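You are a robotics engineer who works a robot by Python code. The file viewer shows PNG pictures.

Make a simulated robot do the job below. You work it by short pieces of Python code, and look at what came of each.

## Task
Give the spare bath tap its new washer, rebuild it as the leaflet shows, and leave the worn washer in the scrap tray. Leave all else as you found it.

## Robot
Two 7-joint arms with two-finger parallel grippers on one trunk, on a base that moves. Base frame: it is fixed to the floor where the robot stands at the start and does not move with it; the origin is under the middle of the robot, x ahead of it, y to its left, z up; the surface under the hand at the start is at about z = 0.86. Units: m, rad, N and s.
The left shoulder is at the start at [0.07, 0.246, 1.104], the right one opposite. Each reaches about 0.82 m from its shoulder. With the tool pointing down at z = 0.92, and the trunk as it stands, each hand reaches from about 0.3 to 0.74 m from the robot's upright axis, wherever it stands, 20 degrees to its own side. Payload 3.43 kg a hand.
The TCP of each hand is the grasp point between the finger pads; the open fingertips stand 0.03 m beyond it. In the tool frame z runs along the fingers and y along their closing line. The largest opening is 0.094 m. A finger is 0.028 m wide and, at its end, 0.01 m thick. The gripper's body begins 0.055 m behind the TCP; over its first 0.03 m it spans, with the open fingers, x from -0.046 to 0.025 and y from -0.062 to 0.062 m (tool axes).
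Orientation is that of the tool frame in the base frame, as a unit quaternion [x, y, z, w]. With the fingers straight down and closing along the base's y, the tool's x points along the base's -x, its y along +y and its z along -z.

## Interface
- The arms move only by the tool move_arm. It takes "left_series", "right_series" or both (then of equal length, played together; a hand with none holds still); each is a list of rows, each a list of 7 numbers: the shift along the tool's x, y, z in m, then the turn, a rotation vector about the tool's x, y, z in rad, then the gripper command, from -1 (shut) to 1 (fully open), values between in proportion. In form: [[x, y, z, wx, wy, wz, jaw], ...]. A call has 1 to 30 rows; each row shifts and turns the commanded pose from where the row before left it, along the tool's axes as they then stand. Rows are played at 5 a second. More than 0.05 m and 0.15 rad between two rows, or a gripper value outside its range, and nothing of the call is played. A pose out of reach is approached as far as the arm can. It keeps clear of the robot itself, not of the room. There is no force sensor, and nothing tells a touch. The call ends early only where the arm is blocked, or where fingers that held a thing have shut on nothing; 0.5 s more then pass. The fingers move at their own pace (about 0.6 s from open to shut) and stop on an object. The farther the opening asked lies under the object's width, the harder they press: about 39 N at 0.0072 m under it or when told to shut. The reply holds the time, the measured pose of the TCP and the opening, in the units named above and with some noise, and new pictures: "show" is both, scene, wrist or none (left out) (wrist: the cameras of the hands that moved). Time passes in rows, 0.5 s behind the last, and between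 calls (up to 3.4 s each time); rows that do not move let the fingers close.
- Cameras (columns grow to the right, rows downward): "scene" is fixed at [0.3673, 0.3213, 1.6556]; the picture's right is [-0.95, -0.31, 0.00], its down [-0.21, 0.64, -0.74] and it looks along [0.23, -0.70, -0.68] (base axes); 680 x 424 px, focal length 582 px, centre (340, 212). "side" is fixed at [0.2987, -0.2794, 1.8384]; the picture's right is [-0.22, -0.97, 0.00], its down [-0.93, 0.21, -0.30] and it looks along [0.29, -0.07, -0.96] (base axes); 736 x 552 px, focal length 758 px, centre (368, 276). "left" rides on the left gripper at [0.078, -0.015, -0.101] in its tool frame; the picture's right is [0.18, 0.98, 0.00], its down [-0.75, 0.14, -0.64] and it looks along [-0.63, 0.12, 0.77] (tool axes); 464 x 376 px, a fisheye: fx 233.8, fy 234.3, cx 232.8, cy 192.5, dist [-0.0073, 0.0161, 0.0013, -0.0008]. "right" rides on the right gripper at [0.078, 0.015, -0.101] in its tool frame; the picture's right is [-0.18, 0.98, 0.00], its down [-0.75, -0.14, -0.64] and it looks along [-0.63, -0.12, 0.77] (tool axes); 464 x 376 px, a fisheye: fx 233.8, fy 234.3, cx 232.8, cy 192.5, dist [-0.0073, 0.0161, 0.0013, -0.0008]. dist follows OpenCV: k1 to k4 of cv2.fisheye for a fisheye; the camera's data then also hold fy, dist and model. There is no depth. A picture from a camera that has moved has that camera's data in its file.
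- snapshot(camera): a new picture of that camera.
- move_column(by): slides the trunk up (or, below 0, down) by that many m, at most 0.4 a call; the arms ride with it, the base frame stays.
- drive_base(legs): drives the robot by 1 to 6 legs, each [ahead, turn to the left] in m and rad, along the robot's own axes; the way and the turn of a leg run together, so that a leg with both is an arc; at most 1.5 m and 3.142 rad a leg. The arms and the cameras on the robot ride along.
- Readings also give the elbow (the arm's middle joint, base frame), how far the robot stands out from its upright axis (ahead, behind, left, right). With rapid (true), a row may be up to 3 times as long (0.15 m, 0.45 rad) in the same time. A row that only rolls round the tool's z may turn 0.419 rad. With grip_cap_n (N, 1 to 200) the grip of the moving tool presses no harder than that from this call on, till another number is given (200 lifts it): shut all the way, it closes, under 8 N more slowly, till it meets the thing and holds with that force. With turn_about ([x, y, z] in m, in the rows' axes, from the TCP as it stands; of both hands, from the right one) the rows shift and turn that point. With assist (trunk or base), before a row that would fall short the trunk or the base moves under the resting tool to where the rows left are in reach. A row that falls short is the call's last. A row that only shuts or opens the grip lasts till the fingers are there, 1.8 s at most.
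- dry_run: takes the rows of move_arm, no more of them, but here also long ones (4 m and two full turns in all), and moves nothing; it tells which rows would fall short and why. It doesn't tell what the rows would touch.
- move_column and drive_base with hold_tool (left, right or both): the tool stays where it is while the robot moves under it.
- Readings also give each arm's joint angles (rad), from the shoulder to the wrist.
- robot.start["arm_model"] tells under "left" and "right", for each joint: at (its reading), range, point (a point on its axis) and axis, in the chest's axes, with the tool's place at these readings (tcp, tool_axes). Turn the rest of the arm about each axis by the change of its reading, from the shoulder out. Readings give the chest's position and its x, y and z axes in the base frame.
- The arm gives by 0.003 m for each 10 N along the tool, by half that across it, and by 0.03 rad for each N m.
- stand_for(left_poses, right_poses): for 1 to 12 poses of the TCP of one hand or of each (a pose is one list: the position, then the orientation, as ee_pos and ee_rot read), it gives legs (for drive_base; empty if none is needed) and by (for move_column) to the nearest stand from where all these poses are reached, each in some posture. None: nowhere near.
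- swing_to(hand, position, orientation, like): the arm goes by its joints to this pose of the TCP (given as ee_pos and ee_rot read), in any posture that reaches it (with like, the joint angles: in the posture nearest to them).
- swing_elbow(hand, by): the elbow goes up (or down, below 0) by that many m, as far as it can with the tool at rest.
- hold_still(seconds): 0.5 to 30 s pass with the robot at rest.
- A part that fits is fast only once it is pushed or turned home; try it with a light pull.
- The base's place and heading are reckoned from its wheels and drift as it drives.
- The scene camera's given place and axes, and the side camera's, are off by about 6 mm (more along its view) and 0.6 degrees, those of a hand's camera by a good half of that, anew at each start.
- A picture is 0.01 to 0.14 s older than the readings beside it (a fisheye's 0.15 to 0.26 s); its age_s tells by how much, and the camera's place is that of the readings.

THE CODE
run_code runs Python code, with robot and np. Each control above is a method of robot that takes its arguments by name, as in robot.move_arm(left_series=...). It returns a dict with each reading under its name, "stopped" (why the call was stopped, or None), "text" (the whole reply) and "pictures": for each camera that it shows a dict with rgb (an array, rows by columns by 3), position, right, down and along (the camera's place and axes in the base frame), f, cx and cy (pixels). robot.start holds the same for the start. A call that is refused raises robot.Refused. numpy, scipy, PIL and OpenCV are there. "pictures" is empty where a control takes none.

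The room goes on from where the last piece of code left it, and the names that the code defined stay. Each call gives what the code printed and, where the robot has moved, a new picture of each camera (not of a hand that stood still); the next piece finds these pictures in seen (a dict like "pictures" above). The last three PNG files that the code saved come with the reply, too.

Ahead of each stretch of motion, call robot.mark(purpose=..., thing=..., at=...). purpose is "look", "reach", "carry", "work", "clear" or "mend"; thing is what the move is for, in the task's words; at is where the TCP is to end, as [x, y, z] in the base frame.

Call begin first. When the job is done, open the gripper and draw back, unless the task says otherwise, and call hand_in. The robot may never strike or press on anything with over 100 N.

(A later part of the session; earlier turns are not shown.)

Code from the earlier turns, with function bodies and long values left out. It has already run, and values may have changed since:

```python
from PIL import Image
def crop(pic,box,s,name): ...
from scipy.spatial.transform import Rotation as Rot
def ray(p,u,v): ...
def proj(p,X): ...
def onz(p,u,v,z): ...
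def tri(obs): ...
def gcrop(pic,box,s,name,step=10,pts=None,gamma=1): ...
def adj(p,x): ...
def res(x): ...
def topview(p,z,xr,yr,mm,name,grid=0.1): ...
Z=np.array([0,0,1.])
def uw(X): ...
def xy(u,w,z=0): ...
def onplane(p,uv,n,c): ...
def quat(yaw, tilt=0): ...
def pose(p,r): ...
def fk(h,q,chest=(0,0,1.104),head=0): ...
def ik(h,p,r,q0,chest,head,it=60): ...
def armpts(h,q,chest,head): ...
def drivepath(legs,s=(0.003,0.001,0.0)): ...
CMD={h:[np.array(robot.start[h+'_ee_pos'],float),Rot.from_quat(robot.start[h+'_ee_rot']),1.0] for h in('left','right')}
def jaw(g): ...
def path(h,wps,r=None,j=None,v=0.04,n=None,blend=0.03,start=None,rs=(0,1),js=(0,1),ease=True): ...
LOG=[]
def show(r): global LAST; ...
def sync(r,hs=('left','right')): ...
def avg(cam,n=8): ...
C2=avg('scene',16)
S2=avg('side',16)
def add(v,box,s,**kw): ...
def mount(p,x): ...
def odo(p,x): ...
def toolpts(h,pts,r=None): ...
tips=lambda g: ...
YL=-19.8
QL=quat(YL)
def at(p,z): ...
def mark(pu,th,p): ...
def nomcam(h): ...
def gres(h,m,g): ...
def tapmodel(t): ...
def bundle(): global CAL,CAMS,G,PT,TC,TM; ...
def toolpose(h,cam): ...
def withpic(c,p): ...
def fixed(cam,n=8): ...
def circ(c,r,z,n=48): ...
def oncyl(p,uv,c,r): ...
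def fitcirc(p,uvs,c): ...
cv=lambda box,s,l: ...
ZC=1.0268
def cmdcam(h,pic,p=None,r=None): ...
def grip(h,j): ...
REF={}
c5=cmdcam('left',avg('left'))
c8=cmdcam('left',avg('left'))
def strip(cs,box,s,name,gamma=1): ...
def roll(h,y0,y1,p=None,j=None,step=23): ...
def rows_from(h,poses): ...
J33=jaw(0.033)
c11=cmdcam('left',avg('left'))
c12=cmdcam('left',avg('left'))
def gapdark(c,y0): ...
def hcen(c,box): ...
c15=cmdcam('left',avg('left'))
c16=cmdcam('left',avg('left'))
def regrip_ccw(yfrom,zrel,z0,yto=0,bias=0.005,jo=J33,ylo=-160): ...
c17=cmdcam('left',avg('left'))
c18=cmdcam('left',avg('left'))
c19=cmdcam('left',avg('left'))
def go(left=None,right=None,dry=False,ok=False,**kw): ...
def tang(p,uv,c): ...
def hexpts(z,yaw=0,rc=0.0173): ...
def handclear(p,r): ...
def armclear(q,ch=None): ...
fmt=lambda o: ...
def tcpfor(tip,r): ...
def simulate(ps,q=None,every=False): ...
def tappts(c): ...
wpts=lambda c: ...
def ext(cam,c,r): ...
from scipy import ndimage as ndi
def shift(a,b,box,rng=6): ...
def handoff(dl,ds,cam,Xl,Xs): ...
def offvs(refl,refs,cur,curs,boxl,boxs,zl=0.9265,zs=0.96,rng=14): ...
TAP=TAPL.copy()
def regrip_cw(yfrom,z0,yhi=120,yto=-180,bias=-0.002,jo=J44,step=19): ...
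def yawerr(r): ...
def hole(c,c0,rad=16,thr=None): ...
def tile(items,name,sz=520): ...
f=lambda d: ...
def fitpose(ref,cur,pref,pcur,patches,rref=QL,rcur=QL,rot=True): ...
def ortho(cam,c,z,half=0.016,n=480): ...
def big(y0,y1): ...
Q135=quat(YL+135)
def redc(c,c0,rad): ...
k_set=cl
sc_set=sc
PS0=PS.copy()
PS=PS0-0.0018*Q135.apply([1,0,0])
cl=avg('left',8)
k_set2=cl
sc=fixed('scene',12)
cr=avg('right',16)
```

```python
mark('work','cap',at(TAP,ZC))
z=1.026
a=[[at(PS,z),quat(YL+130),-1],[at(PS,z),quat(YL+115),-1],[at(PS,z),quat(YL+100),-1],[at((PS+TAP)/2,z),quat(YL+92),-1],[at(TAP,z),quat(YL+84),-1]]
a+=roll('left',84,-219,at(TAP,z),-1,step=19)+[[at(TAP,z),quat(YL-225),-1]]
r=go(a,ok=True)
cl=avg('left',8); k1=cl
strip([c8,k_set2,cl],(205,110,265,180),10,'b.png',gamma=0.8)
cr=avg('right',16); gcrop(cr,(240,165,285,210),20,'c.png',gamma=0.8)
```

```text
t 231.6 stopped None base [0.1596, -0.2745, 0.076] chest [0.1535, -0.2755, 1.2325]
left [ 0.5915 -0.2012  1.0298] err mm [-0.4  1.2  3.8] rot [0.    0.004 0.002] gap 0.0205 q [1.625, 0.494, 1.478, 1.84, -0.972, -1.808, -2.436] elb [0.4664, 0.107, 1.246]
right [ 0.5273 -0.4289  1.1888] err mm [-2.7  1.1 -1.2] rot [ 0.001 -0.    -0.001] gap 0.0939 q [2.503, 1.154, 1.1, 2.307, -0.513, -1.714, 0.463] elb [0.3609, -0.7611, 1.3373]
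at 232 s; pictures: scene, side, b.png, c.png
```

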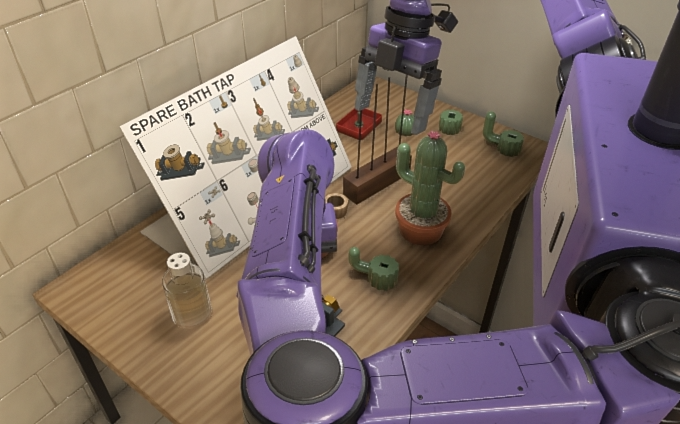

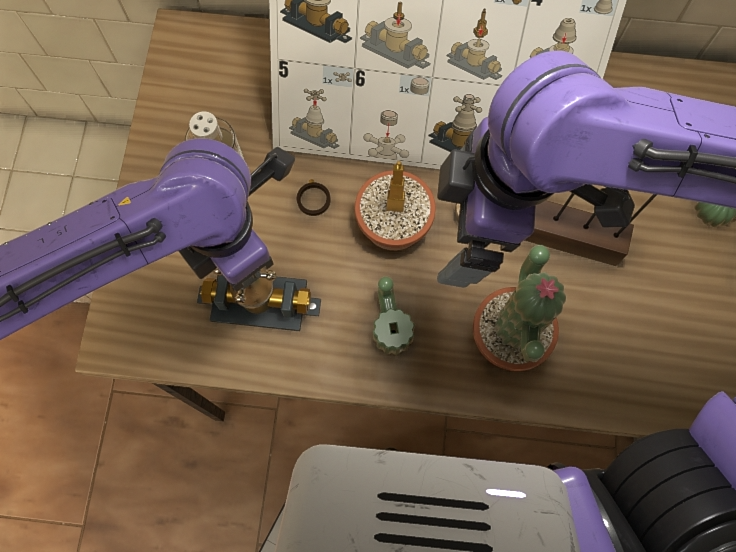

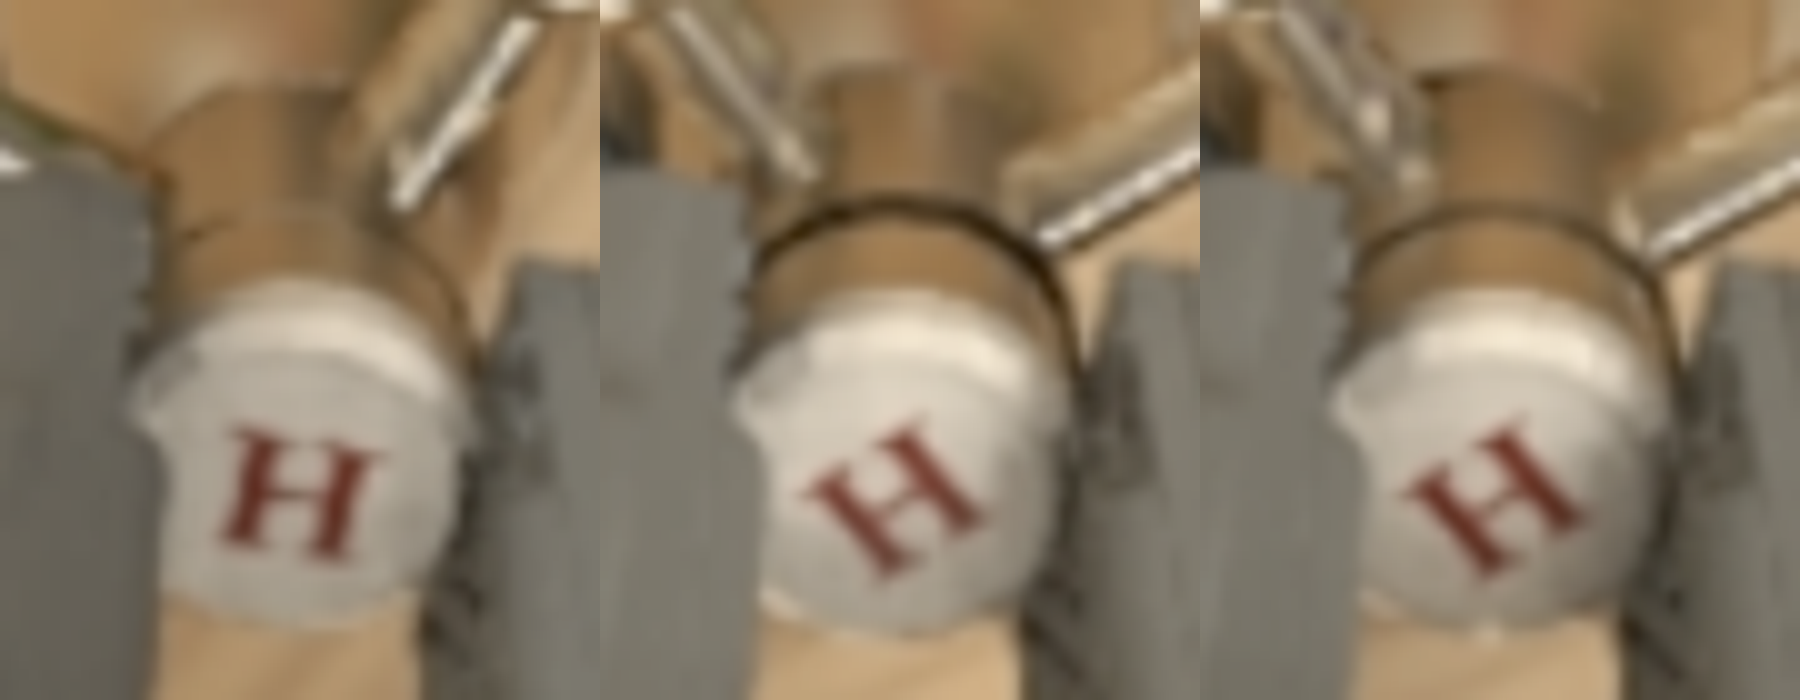

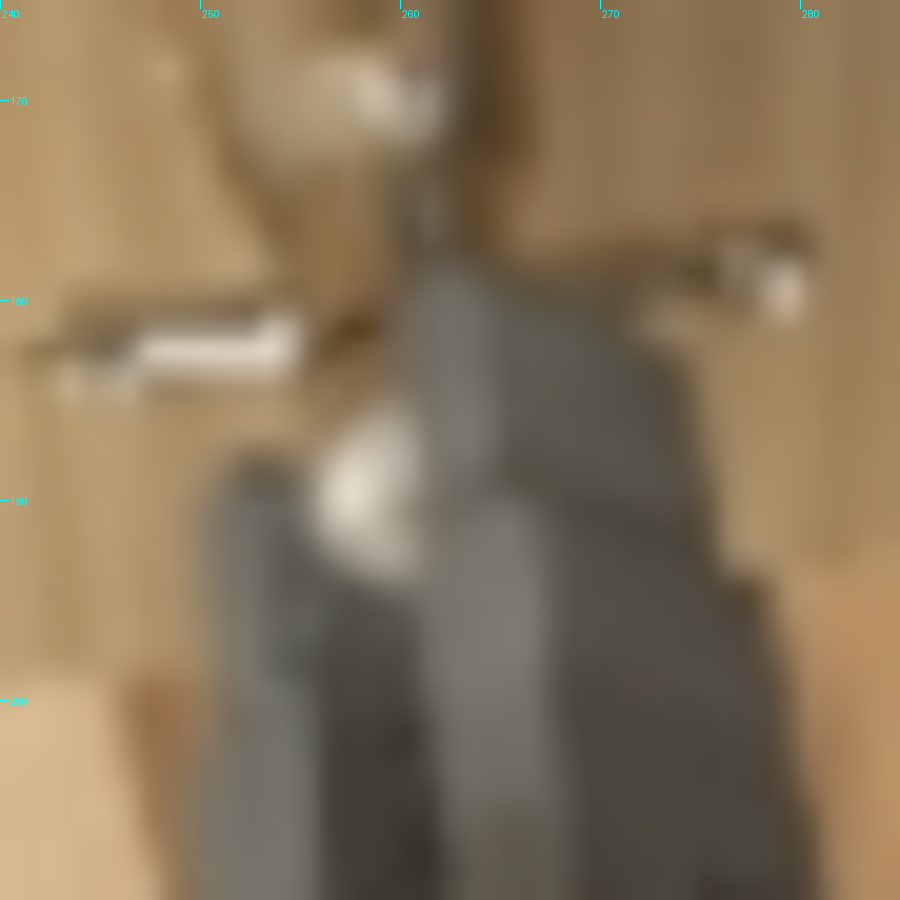

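```python
def regrip_cw(yfrom,z0,yhi,yto,bias,jo,step=19):
    go([[at(TAP,z0),quat(YL+yfrom),-1],[at(TAP,z0),quat(YL+yfrom),jo]]+roll('left',yfrom,yfrom+10,at(TAP,z0),jo)+roll('left',yfrom+10,yhi-6,at(TAP,z0),jo)+roll('left',yhi-6,yhi,at(TAP,z0),jo))
    return go([[at(TAP,z0),quat(YL+yhi),-1],[at(TAP,z0+bias),quat(YL+yhi-8),-1]]+roll('left',yhi-8,yto+5,at(TAP,z0+bias),-1,step=step)+[[at(TAP,z0+bias),quat(YL+yto),-1]],ok=True)
r=regrip_cw(-225,1.0282,135,-225,-0.0012,J33)
cl=avg('left',8); k2=cl
strip([k_set2,k1,cl],(205,110,265,180),10,'b.png',gamma=0.8)
```

```text
t 236.0 stopped None base [0.1596, -0.2745, 0.075] chest [0.1548, -0.2746, 1.236]
left [ 0.5928 -0.2025  1.0296] err mm [ 0.9 -0.1  1.4] rot [-0.003  0.002  0.002] gap 0.0334 q [2.55, -0.185, 0.48, 1.84, 0.03, -0.82, 2.791] elb [0.3913, -0.0777, 1.4554]
right [ 0.5273 -0.4295  1.1889] err mm [-2.7  0.5 -1.1] rot [ 0.001  0.002 -0.001] gap 0.0939 q [2.498, 1.157, 1.096, 2.313, -0.524, -1.707, 0.461] elb [0.3583, -0.7604, 1.3418]
t 241.1 stopped None base [0.1596, -0.2745, 0.075] chest [0.1541, -0.2749, 1.2364]
left [ 0.5932 -0.2032  1.0278] err mm [ 1.3 -0.8  0.8] rot [ 0.004  0.002 -0.003] gap 0.0206 q [1.604, 0.494, 1.485, 1.84, -0.993, -1.81, -2.44] elb [0.468, 0.1074, 1.2429]
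right [ 0.5272 -0.4312  1.1894] err mm [-2.8 -1.2 -0.6] rot [ 0.001  0.002 -0.001] gap 0.0939 q [2.496, 1.157, 1.096, 2.314, -0.525, -1.705, 0.461] elb [0.3583, -0.7604, 1.3418]
at 241 s; pictures: scene, side, b.png
```

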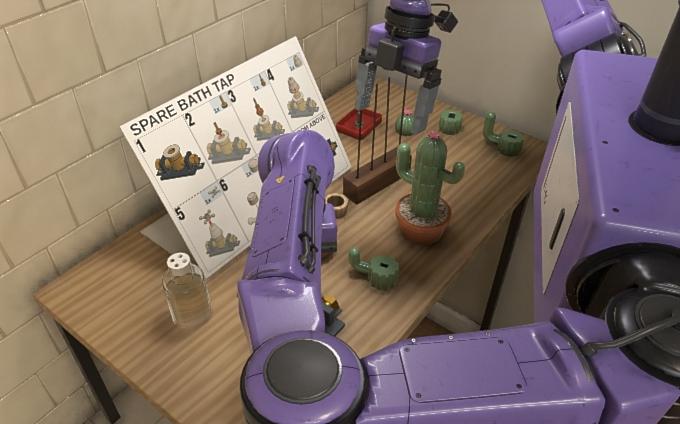

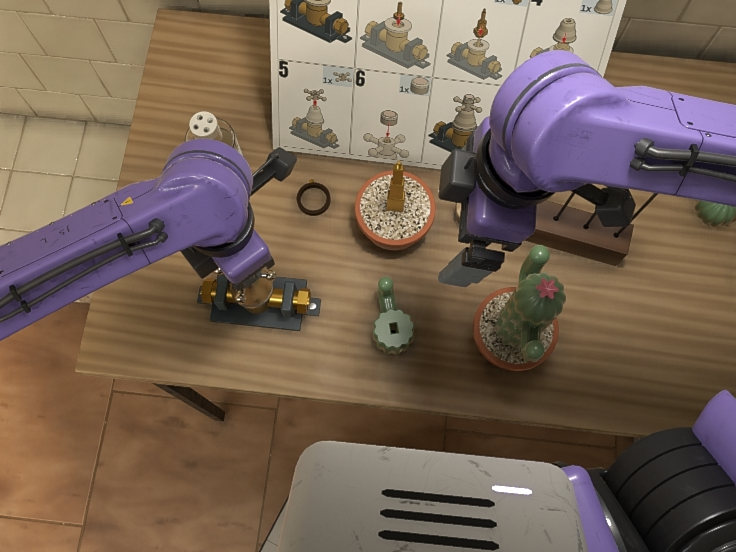

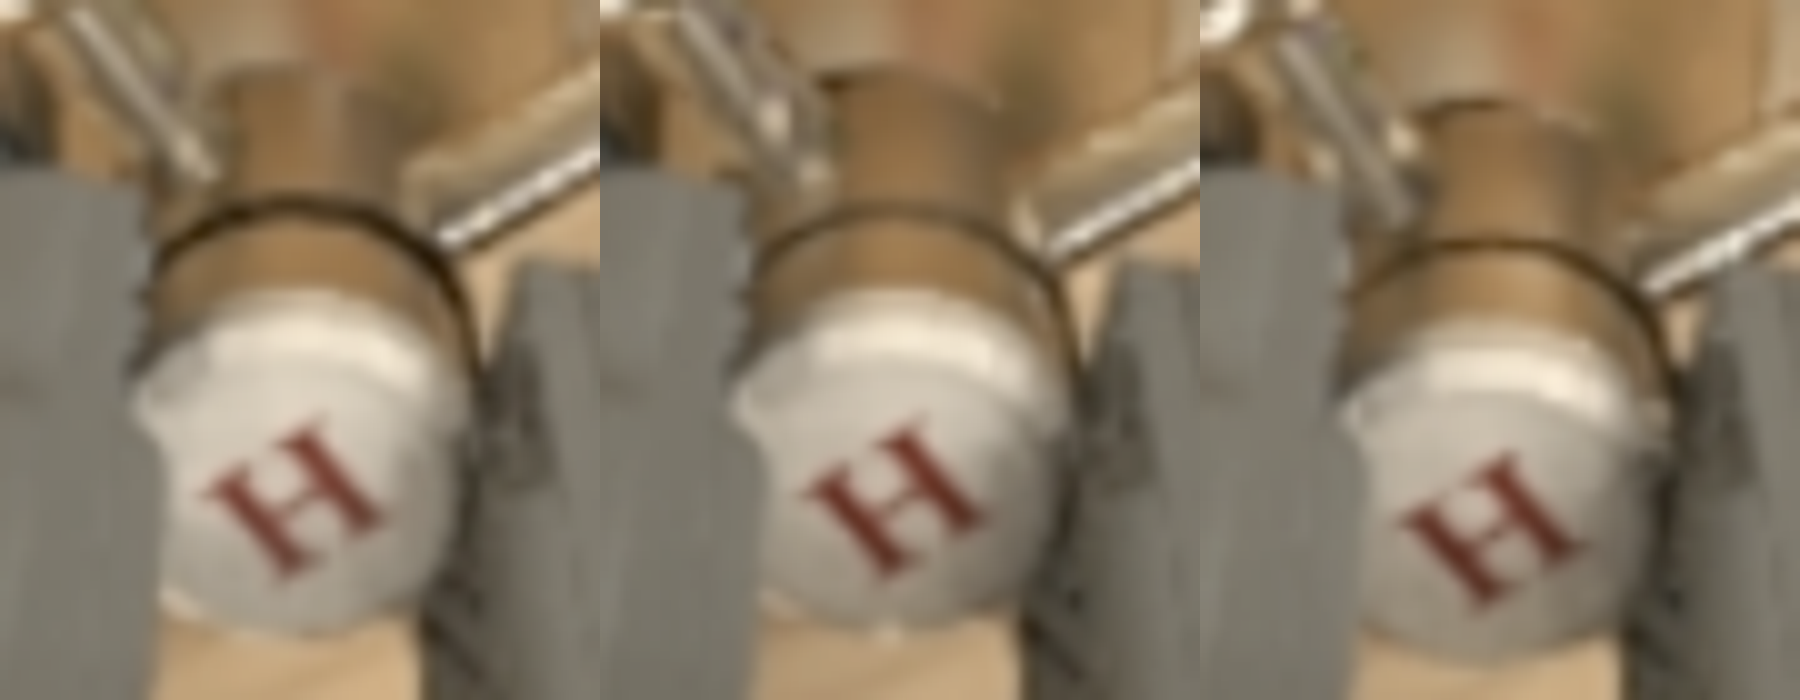

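```python
r=regrip_cw(-225,1.0278,138,-240,-0.0012,J33)
cl=avg('left',8); k3=cl
strip([c8,k2,cl],(205,110,265,180),10,'b.png',gamma=0.8)
def Hview(c,r): 
    p=np.array(r['left_ee_pos']); return ortho(cmdcam('left',c,p,Rot.from_quat(r['left_ee_rot'])),p,1.0085)
Image.fromarray(np.hstack([Hview(k2,LOG[-3]),Hview(k3,r)])).save('a.png')
```

```text
t 245.6 stopped None base [0.1596, -0.2745, 0.075] chest [0.1548, -0.2761, 1.2358]
left [ 0.5924 -0.2018  1.0294] err mm [0.5 0.6 1.6] rot [-0.001  0.003  0.002] gap 0.0333 q [2.555, -0.192, 0.476, 1.843, 0.044, -0.819, 2.831] elb [0.3914, -0.0787, 1.4562]
right [ 0.5293 -0.4294  1.188 ] err mm [-0.7  0.6 -2. ] rot [ 0.001  0.002 -0.001] gap 0.0939 q [2.498, 1.157, 1.096, 2.313, -0.522, -1.709, 0.461] elb [0.3583, -0.7604, 1.3418]
t 251.0 stopped None base [0.1596, -0.2745, 0.076] chest [0.1544, -0.2759, 1.2382]
left [ 0.5926 -0.2019  1.0282] err mm [0.7 0.5 1.6] rot [ 0.002 -0.001 -0.002] gap 0.0202 q [1.546, 0.496, 1.538, 1.841, -1.012, -1.861, -2.677] elb [0.4643, 0.1072, 1.2297]
right [ 0.5277 -0.4301  1.1874] err mm [-2.3 -0.1 -2.6] rot [ 0.001 -0.    -0.001] gap 0.0939 q [2.491, 1.159, 1.093, 2.318, -0.536, -1.7, 0.459] elb [0.3578, -0.7623, 1.3437]
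at 251 s; pictures: scene, left, side, b.png, a.png
```

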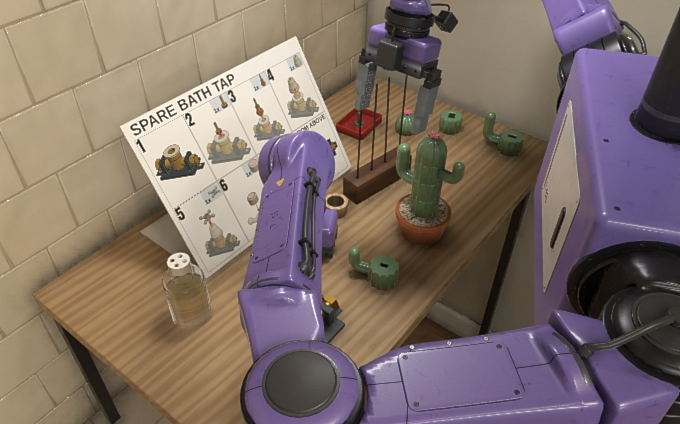

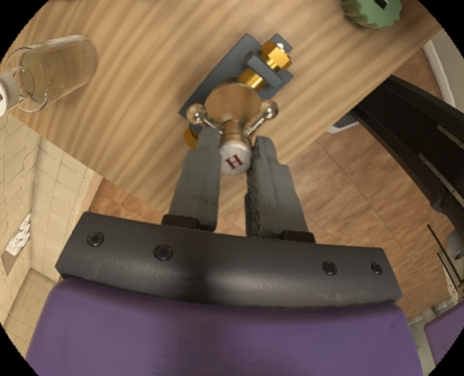

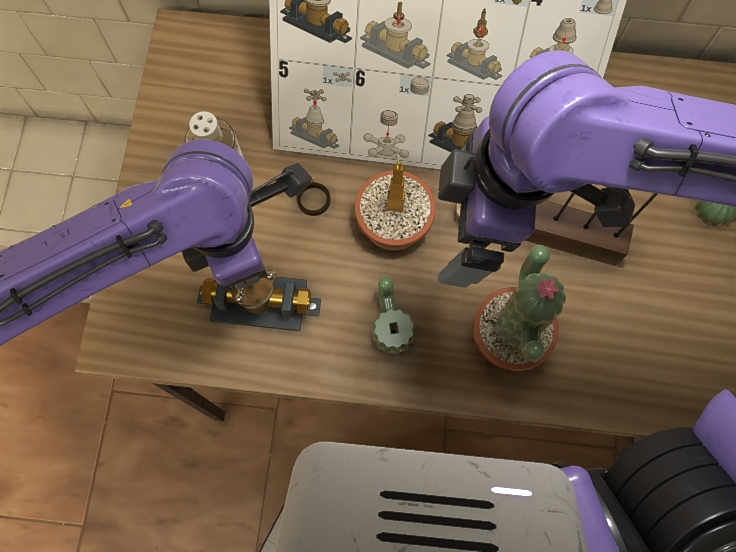

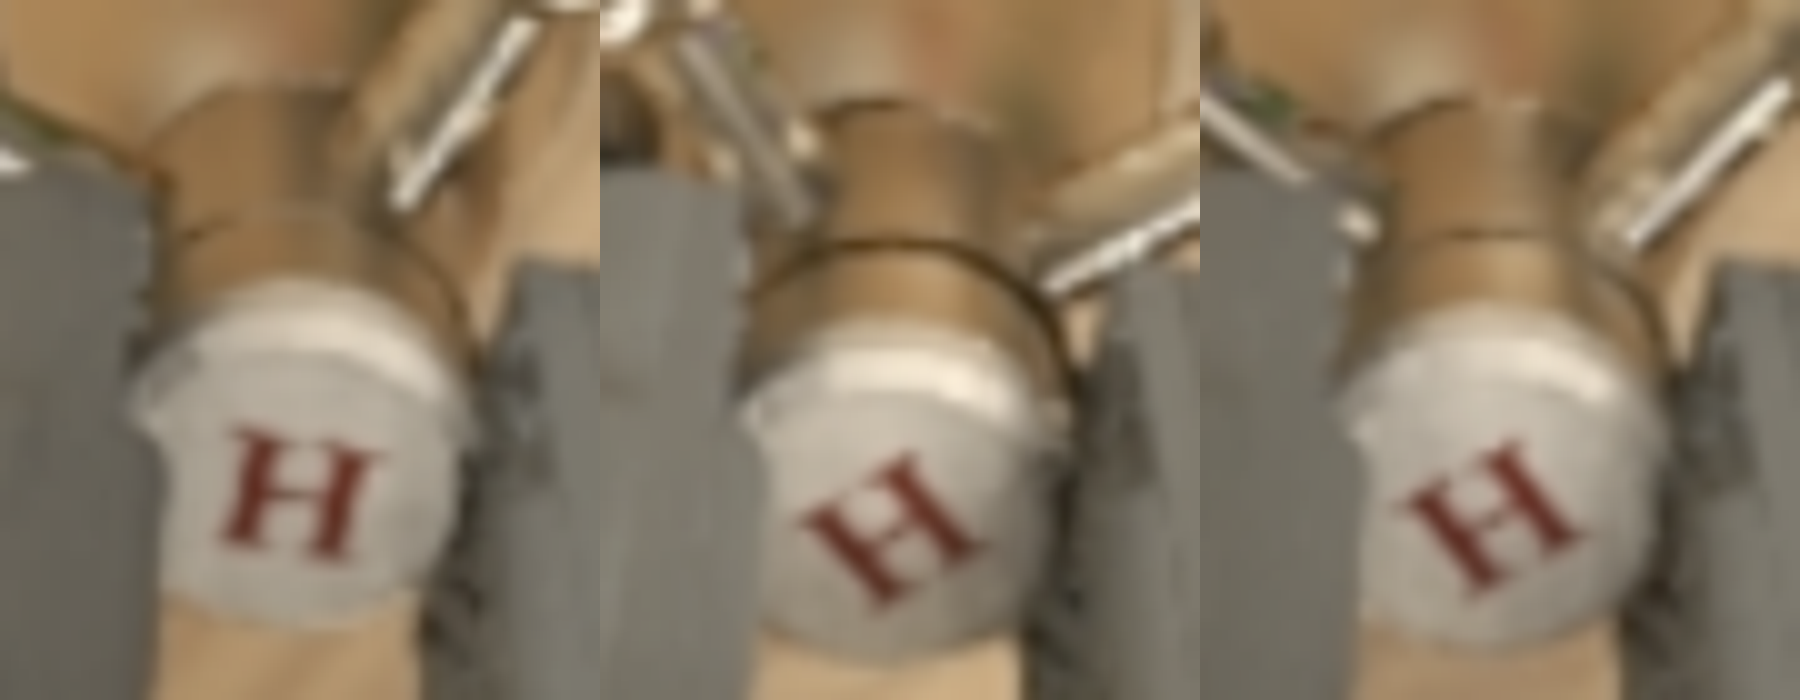

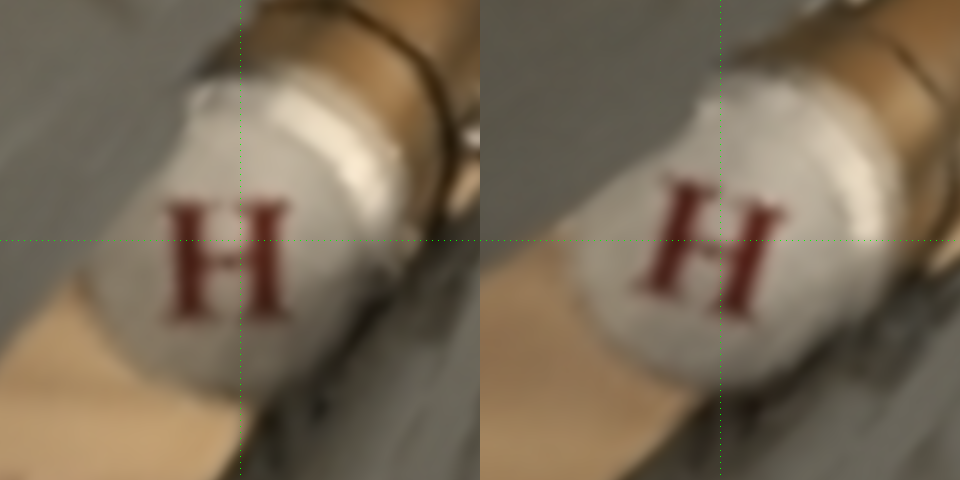

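```python
zt=CMD['left'][0][2]
r=go(roll('left',-240,-252,at(TAP,zt),-1,step=6.1)+roll('left',-252,-252.001,at(TAP,zt),-1),ok=True)
cl=avg('left',8); k4=cl
strip([k2,k3,cl],(205,110,265,180),10,'b.png',gamma=0.8)
Image.fromarray(np.hstack([Hview(k3,LOG[-2]),Hview(k4,r)])).save('a.png')
```

```text
t 251.9 stopped None base [0.1596, -0.2745, 0.075] chest [0.1531, -0.2756, 1.2355]
left [ 0.5926 -0.2019  1.0282] err mm [0.7 0.5 1.6] rot [ 0.001 -0.001  0.003] gap 0.0202 q [1.527, 0.499, 1.567, 1.843, -1.009, -1.894, -2.864] elb [0.4655, 0.1098, 1.2216]
right [ 0.5277 -0.4306  1.1875] err mm [-2.3 -0.6 -2.5] rot [ 0.001  0.002 -0.001] gap 0.0939 q [2.498, 1.157, 1.096, 2.313, -0.522, -1.709, 0.461] elb [0.3567, -0.763, 1.3363]
at 252 s; pictures: scene, left, side, b.png, a.png
```

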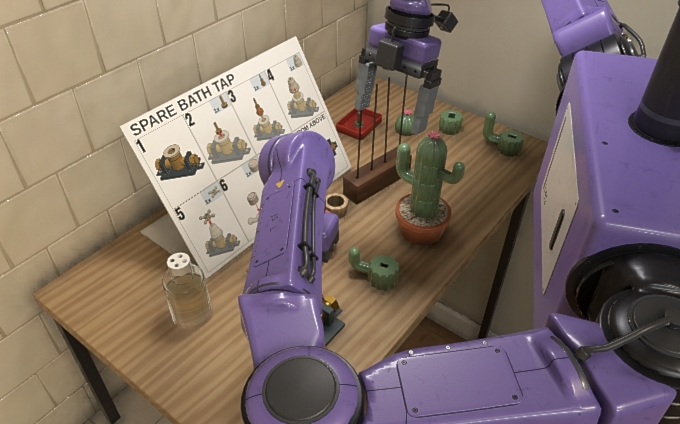

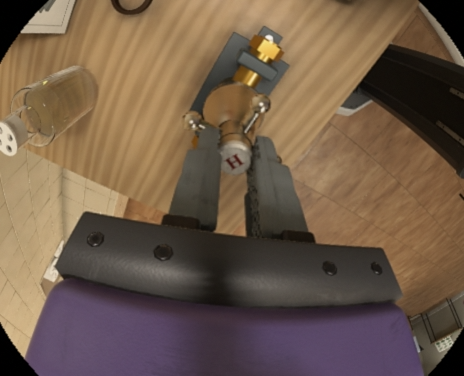

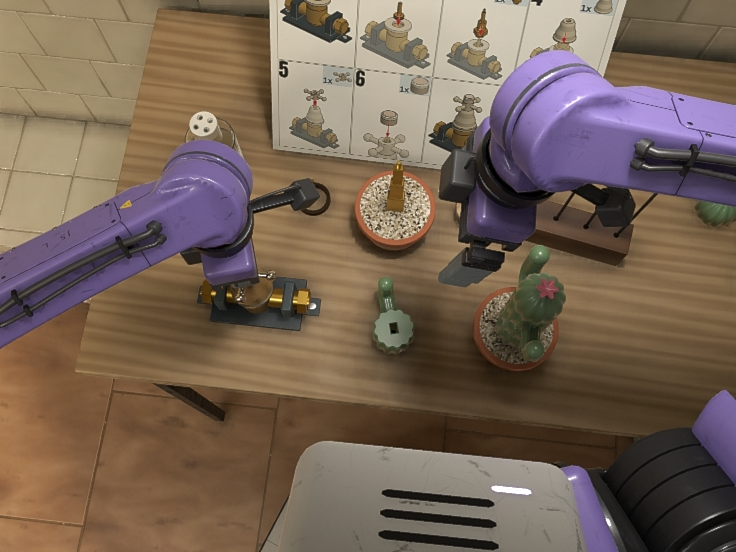

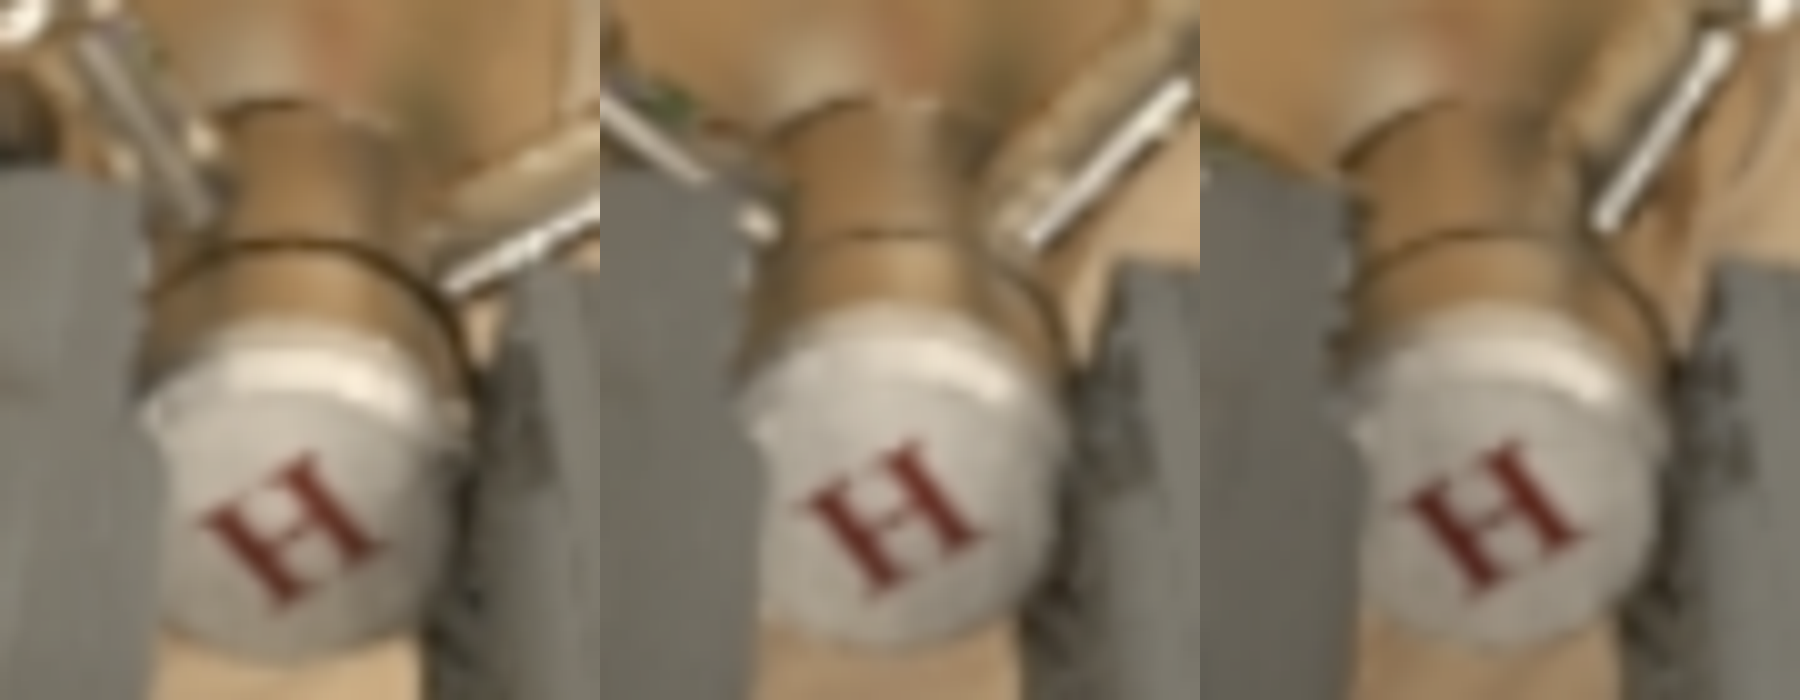

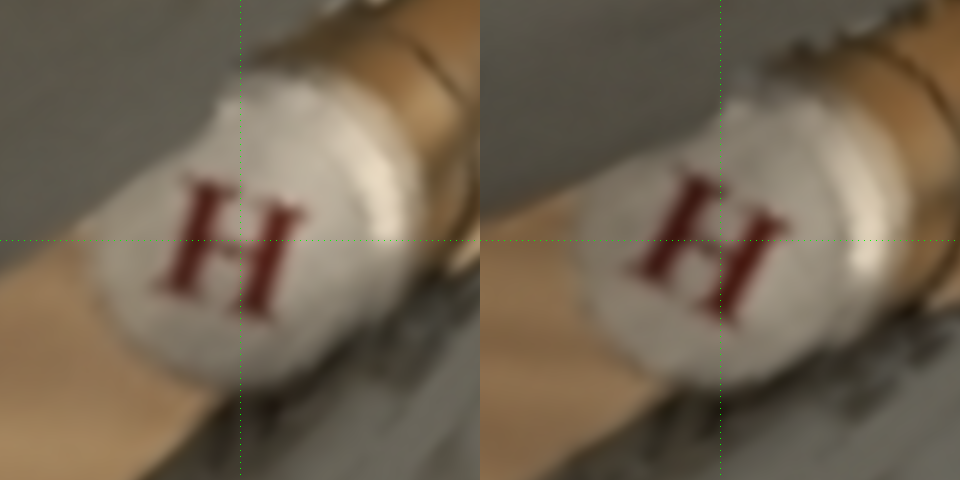

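```python
def Hmask(c):
    cam=cmdcam('left',c,at(TAP,1.028),QL); im=ortho(cam,TAP,1.0085,0.012,160).astype(float)
    m=np.clip(np.log((im[...,0]+5)/(im[...,1]+5))-0.25,0,0.6); m[80,:]=m[79,:]; m[:,80]=m[:,79]
    Y,X=np.mgrid[:160,:160]; m*=np.hypot(X-80,Y-80)<56
    cy,cx=ndi.center_of_mass(m); return ndi.shift(m,(79.5-cy,79.5-cx),order=1)
def slip(a,b):
    A,B=Hmask(a),Hmask(b); an=np.arange(-20,120,1.0); s=[np.corrcoef(ndi.rotate(A,t,reshape=False,order=1).ravel(),B.ravel())[0,1] for t in an]
    return an[int(np.argmax(s))],round(max(s),3)
print(slip(k2,k3),slip(k3,k4))
z0=1.0275; zt=z0-0.0012; y=-25
go([[at(TAP,z0),quat(YL-252),-1],[at(TAP,z0),quat(YL-252),J33]]+roll('left',-252,-242,at(TAP,z0),J33)+roll('left',-242,y-6,at(TAP,z0),J33)+roll('left',y-6,y,at(TAP,z0),J33))
go(grip('left',-1)); k5=avg('left',6); ks=[k5]
while y>-200:
    r=go(roll('left',y,y-8,at(TAP,zt),-1)+roll('left',y-8,y-53,at(TAP,zt),-1,step=16)+roll('left',y-53,y-58,at(TAP,zt),-1),ok=True); y-=58
    ks.append(avg('left',6)); s_=slip(k5,ks[-1]); print('yaw',y,'slip',s_)
    if r['stopped'] or s_[0]>5: break
strip(ks,(205,110,265,180),6,'b.png',gamma=0.8)
Image.fromarray(Hview(ks[-1],r)).save('a.png')
```

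```text
(np.float64(-3.0), np.float64(0.993)) (np.float64(0.0), np.float64(0.997))
t 255.3 stopped None base [0.1596, -0.2745, 0.075] chest [0.1549, -0.2755, 1.2356]
left [ 0.5934 -0.202   1.0278] err mm [1.5 0.4 0.3] rot [ 0.006 -0.002 -0.002] gap 0.0331 q [2.142, 0.302, 0.929, 1.841, -0.757, -1.234, 0.714] elb [0.448, 0.0597, 1.3729]
right [ 0.5298 -0.429   1.1896] err mm [-0.2  1.  -0.4] rot [ 0.001  0.002 -0.001] gap 0.0939 q [2.496, 1.157, 1.096, 2.313, -0.524, -1.707, 0.461] elb [0.3567, -0.763, 1.3363]
t 255.8 stopped None base [0.1596, -0.2745, 0.075] chest [0.1549, -0.2756, 1.235]
left [ 0.592  -0.2024  1.0286] err mm [0.1 0.  1.1] rot [ 0.002 -0.001  0.002] gap 0.0205 q [2.14, 0.305, 0.929, 1.845, -0.757, -1.232, 0.714] elb [0.4483, 0.0578, 1.3746]
right [ 0.5278 -0.4308  1.1876] err mm [-2.2 -0.8 -2.4] rot [ 0.001  0.002 -0.001] gap 0.0939 q [2.496, 1.157, 1.096, 2.313, -0.524, -1.707, 0.461] elb [0.3567, -0.763, 1.3363]
t 257.2 stopped None base [0.1596, -0.2745, 0.075] chest [0.1551, -0.2755, 1.2359]
left [ 0.5918 -0.2024  1.0286] err mm [-0.1  0.   2.3] rot [0.003 0.002 0.014] gap 0.0206 q [1.962, 0.403, 1.115, 1.84, -0.871, -1.435, -0.147] elb [0.4598, 0.0876, 1.3299]
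right [ 0.5274 -0.4305  1.1882] err mm [-2.6 -0.5 -1.8] rot [ 0.001 -0.    -0.001] gap 0.0939 q [2.498, 1.157, 1.096, 2.313, -0.524, -1.707, 0.461] elb [0.3567, -0.763, 1.3363]
yaw -83 slip (np.float64(3.0), np.float64(0.983))
t 258.7 stopped None base [0.1597, -0.2745, 0.075] chest [0.1555, -0.2757, 1.235]
left [ 0.5941 -0.2015  1.0283] err mm [2.2 0.9 2. ] rot [0.002 0.002 0.004] gap 0.021 q [1.815, 0.461, 1.269, 1.841, -0.935, -1.59, -1.077] elb [0.463, 0.0971, 1.2923]
right [ 0.5272 -0.429   1.1891] err mm [-2.8  1.  -0.9] rot [ 0.001  0.002 -0.001] gap 0.0939 q [2.498, 1.157, 1.096, 2.313, -0.522, -1.709, 0.461] elb [0.3567, -0.763, 1.3363]
yaw -141 slip (np.float64(30.0), np.float64(0.961))
at 259 s; pictures: scene, left, side, b.png, a.png
```

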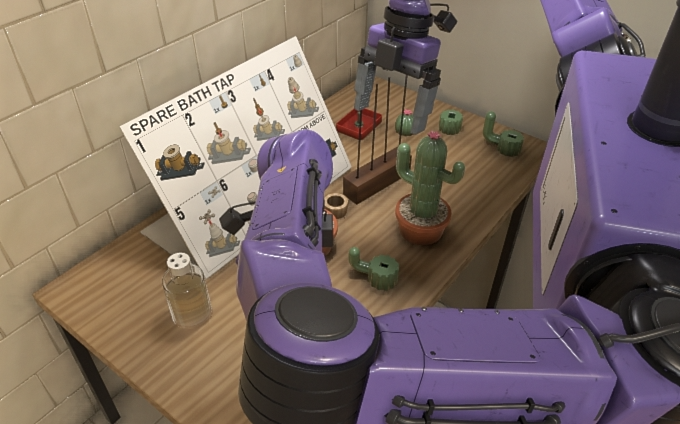

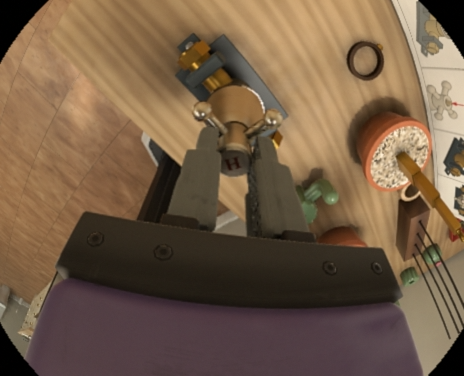

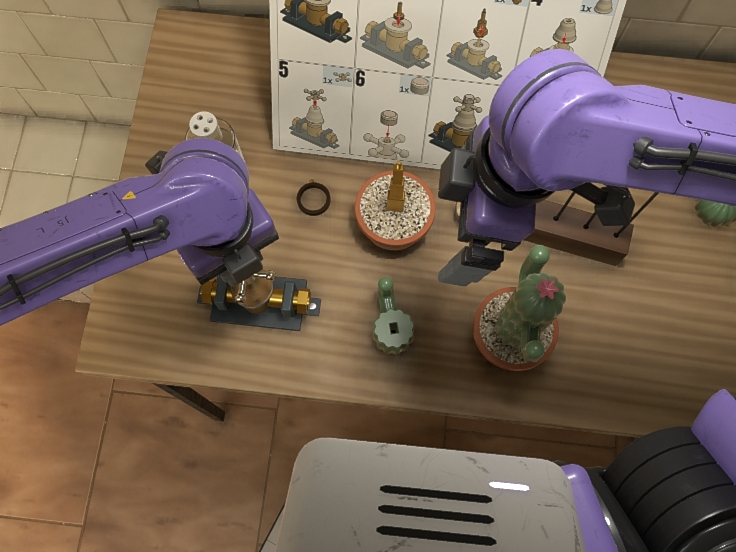

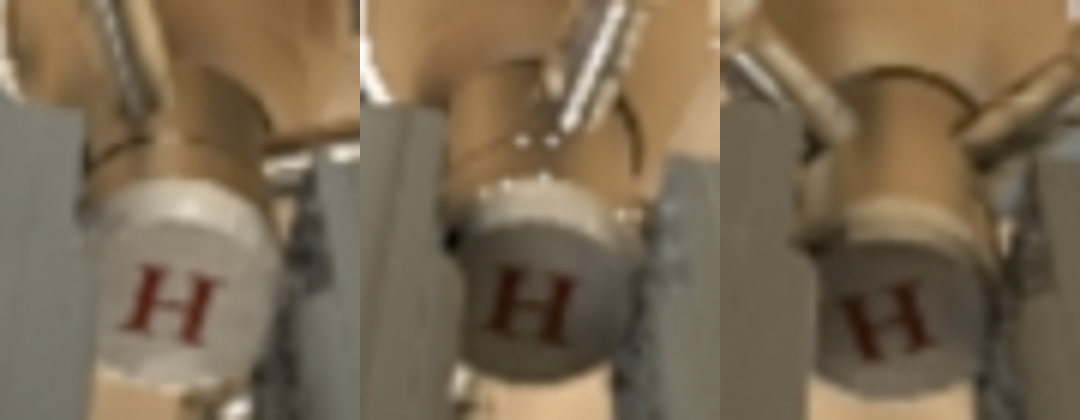

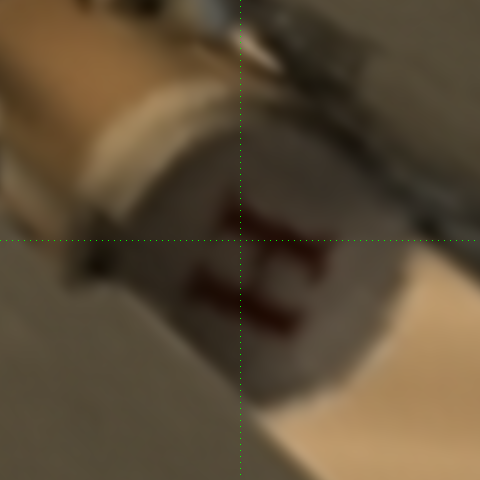

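```python
r0=r
r=go(roll('left',y,y-35,at(TAP,zt),-1,step=9)+roll('left',y-35,y-36,at(TAP,zt),-1),ok=True); y-=36
ks.append(avg('left',8)); print(y,slip(k5,ks[-1]),slip(ks[-2],ks[-1]))
strip(ks[1:],(205,110,265,180),9,'b.png',gamma=0.6)
Image.fromarray(np.hstack([Hview(ks[-2],r0),Hview(ks[-1],r)])).save('a.png')
```

```text
t 260.0 stopped None base [0.1596, -0.2745, 0.075] chest [0.1559, -0.2766, 1.2339]
left [ 0.5937 -0.2017  1.0284] err mm [1.8 0.7 2.1] rot [-0.    -0.002  0.008] gap 0.0209 q [1.721, 0.48, 1.372, 1.84, -0.96, -1.696, -1.648] elb [0.4649, 0.1042, 1.269]
right [ 0.5268 -0.4294  1.1891] err mm [-3.2  0.6 -0.9] rot [ 0.001  0.002 -0.001] gap 0.0939 q [2.501, 1.155, 1.098, 2.309, -0.517, -1.712, 0.463] elb [0.3602, -0.762, 1.3376]
-177 (np.float64(64.0), np.float64(0.801)) (np.float64(33.0), np.float64(0.904))
at 260 s; pictures: scene, left, side, b.png, a.png
```

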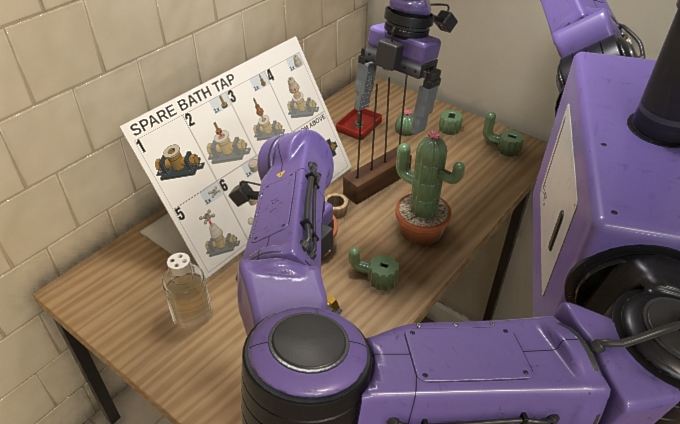

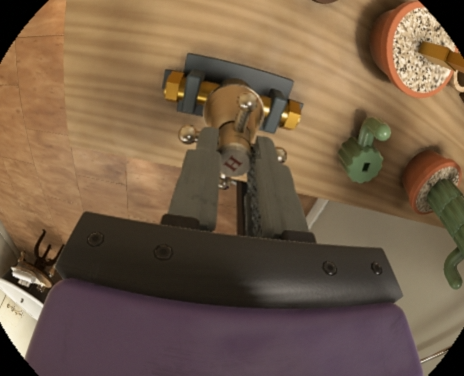

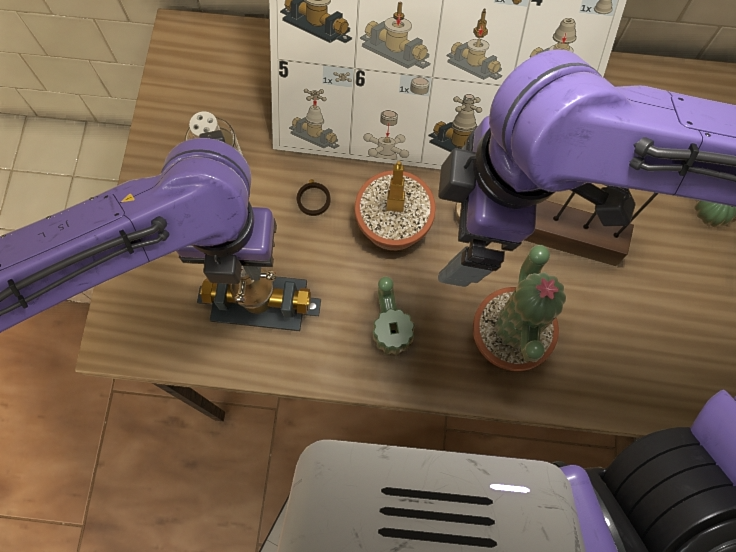

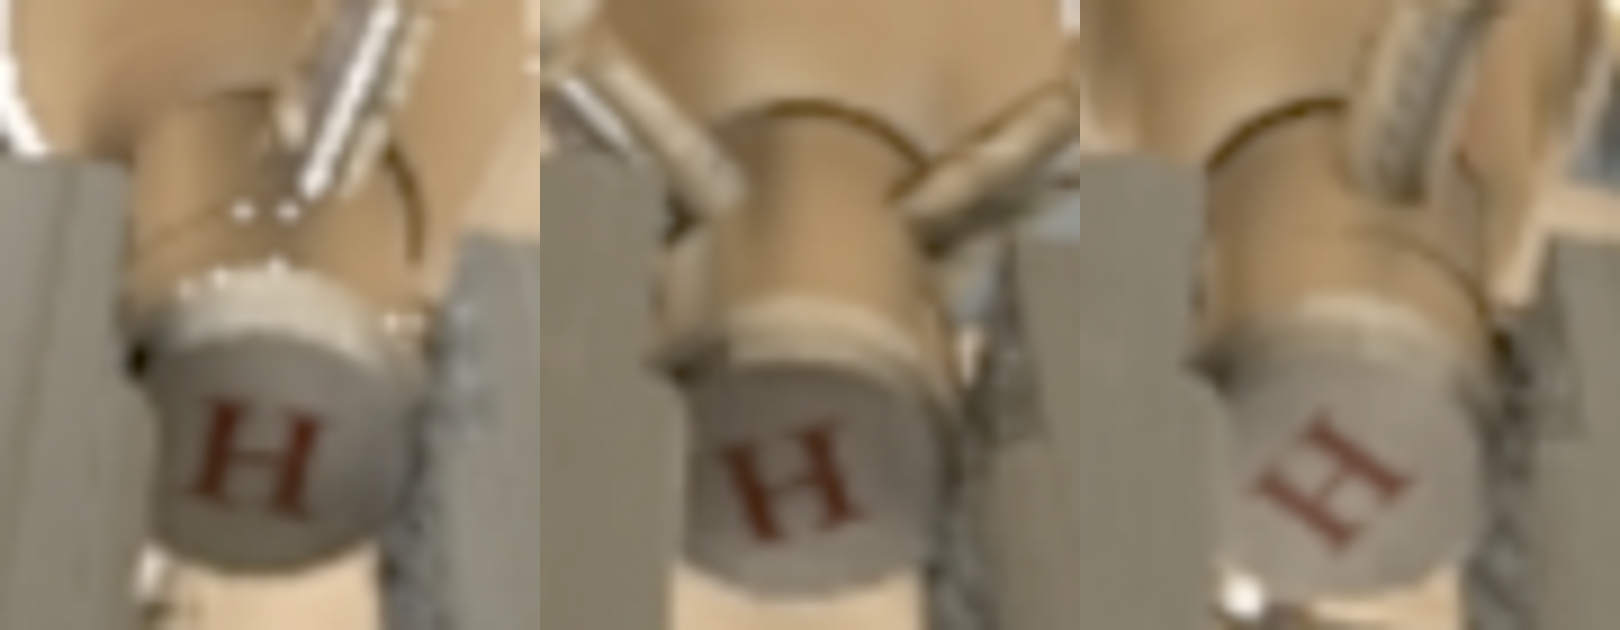

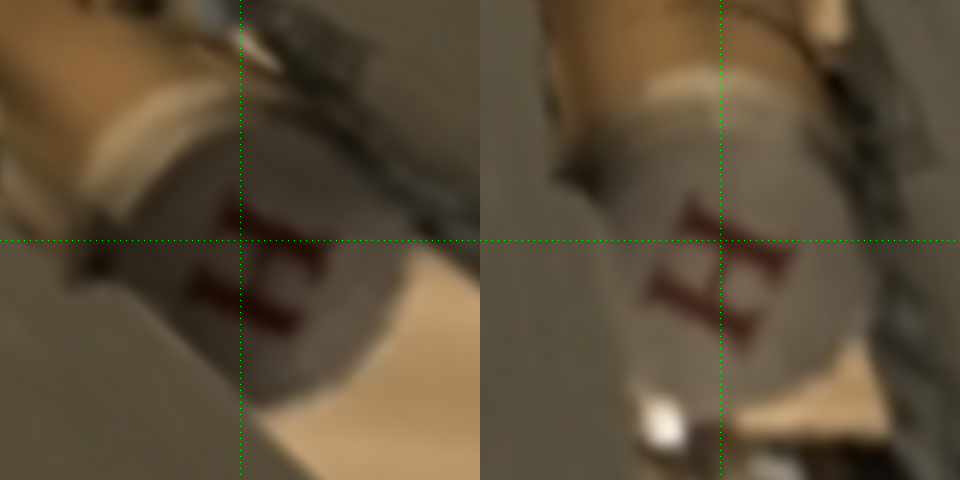

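```python
Qy=quat(YL+y)
mark('work','cap',at(TAP,1.032))
r=go([[at(TAP,1.029),Qy,-1],[at(TAP,1.032),Qy,-1]])
kp=avg('left',6)
strip([ks[-1],kp],(205,110,265,180),9,'b.png',gamma=0.6)
if r['left_ee_pos'][2]<1.0302:
    PE=np.array([0.51,-0.06,1.16])
    mark('clear','cap',PE)
    a=[[at(TAP,1.032),Qy,jaw(0.05)]]
    a+=path('left',[at(TAP,1.12),PE],j=1,start=a[-1],v=0.035,blend=0.05,js=(0.1,0.6))
    r=go(a)
sc=fixed('scene',12); sd=fixed('side',12); cr=avg('right',12)
strip([C2,sc],(255,255,355,385),7,'a.png',gamma=0.85)
strip([S2,sd],(190,230,330,340),6,'c.png',gamma=0.85)
```

```text
t 260.7 stopped None base [0.1596, -0.2745, 0.075] chest [0.1562, -0.2768, 1.2333]
left [ 0.5939 -0.2017  1.0284] err mm [ 2.   0.7 -3.6] rot [0.001 0.004 0.002] gap 0.0209 q [1.724, 0.482, 1.37, 1.841, -0.955, -1.696, -1.653] elb [0.4632, 0.1037, 1.2692]
right [ 0.5279 -0.4305  1.1886] err mm [-2.1 -0.5 -1.4] rot [ 0.001  0.002 -0.001] gap 0.0939 q [2.501, 1.155, 1.098, 2.309, -0.515, -1.712, 0.463] elb [0.3602, -0.762, 1.3376]
t 263.3 stopped None base [0.1596, -0.2745, 0.075] chest [0.1552, -0.2759, 1.2362]
left [ 0.511  -0.0625  1.1625] err mm [ 1.  -2.5  2.5] rot [-0.002  0.     0.002] gap 0.094 q [2.079, 1.054, 1.424, 2.241, -0.517, -2.023, -1.653] elb [0.3378, 0.2236, 1.3135]
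right [ 0.5279 -0.4298  1.1895] err mm [-2.1  0.2 -0.5] rot [ 0.001  0.002 -0.001] gap 0.0939 q [2.496, 1.157, 1.096, 2.314, -0.525, -1.707, 0.461] elb [0.3611, -0.7613, 1.3418]
at 263 s; pictures: scene, left, side, b.png, a.png, c.png
```

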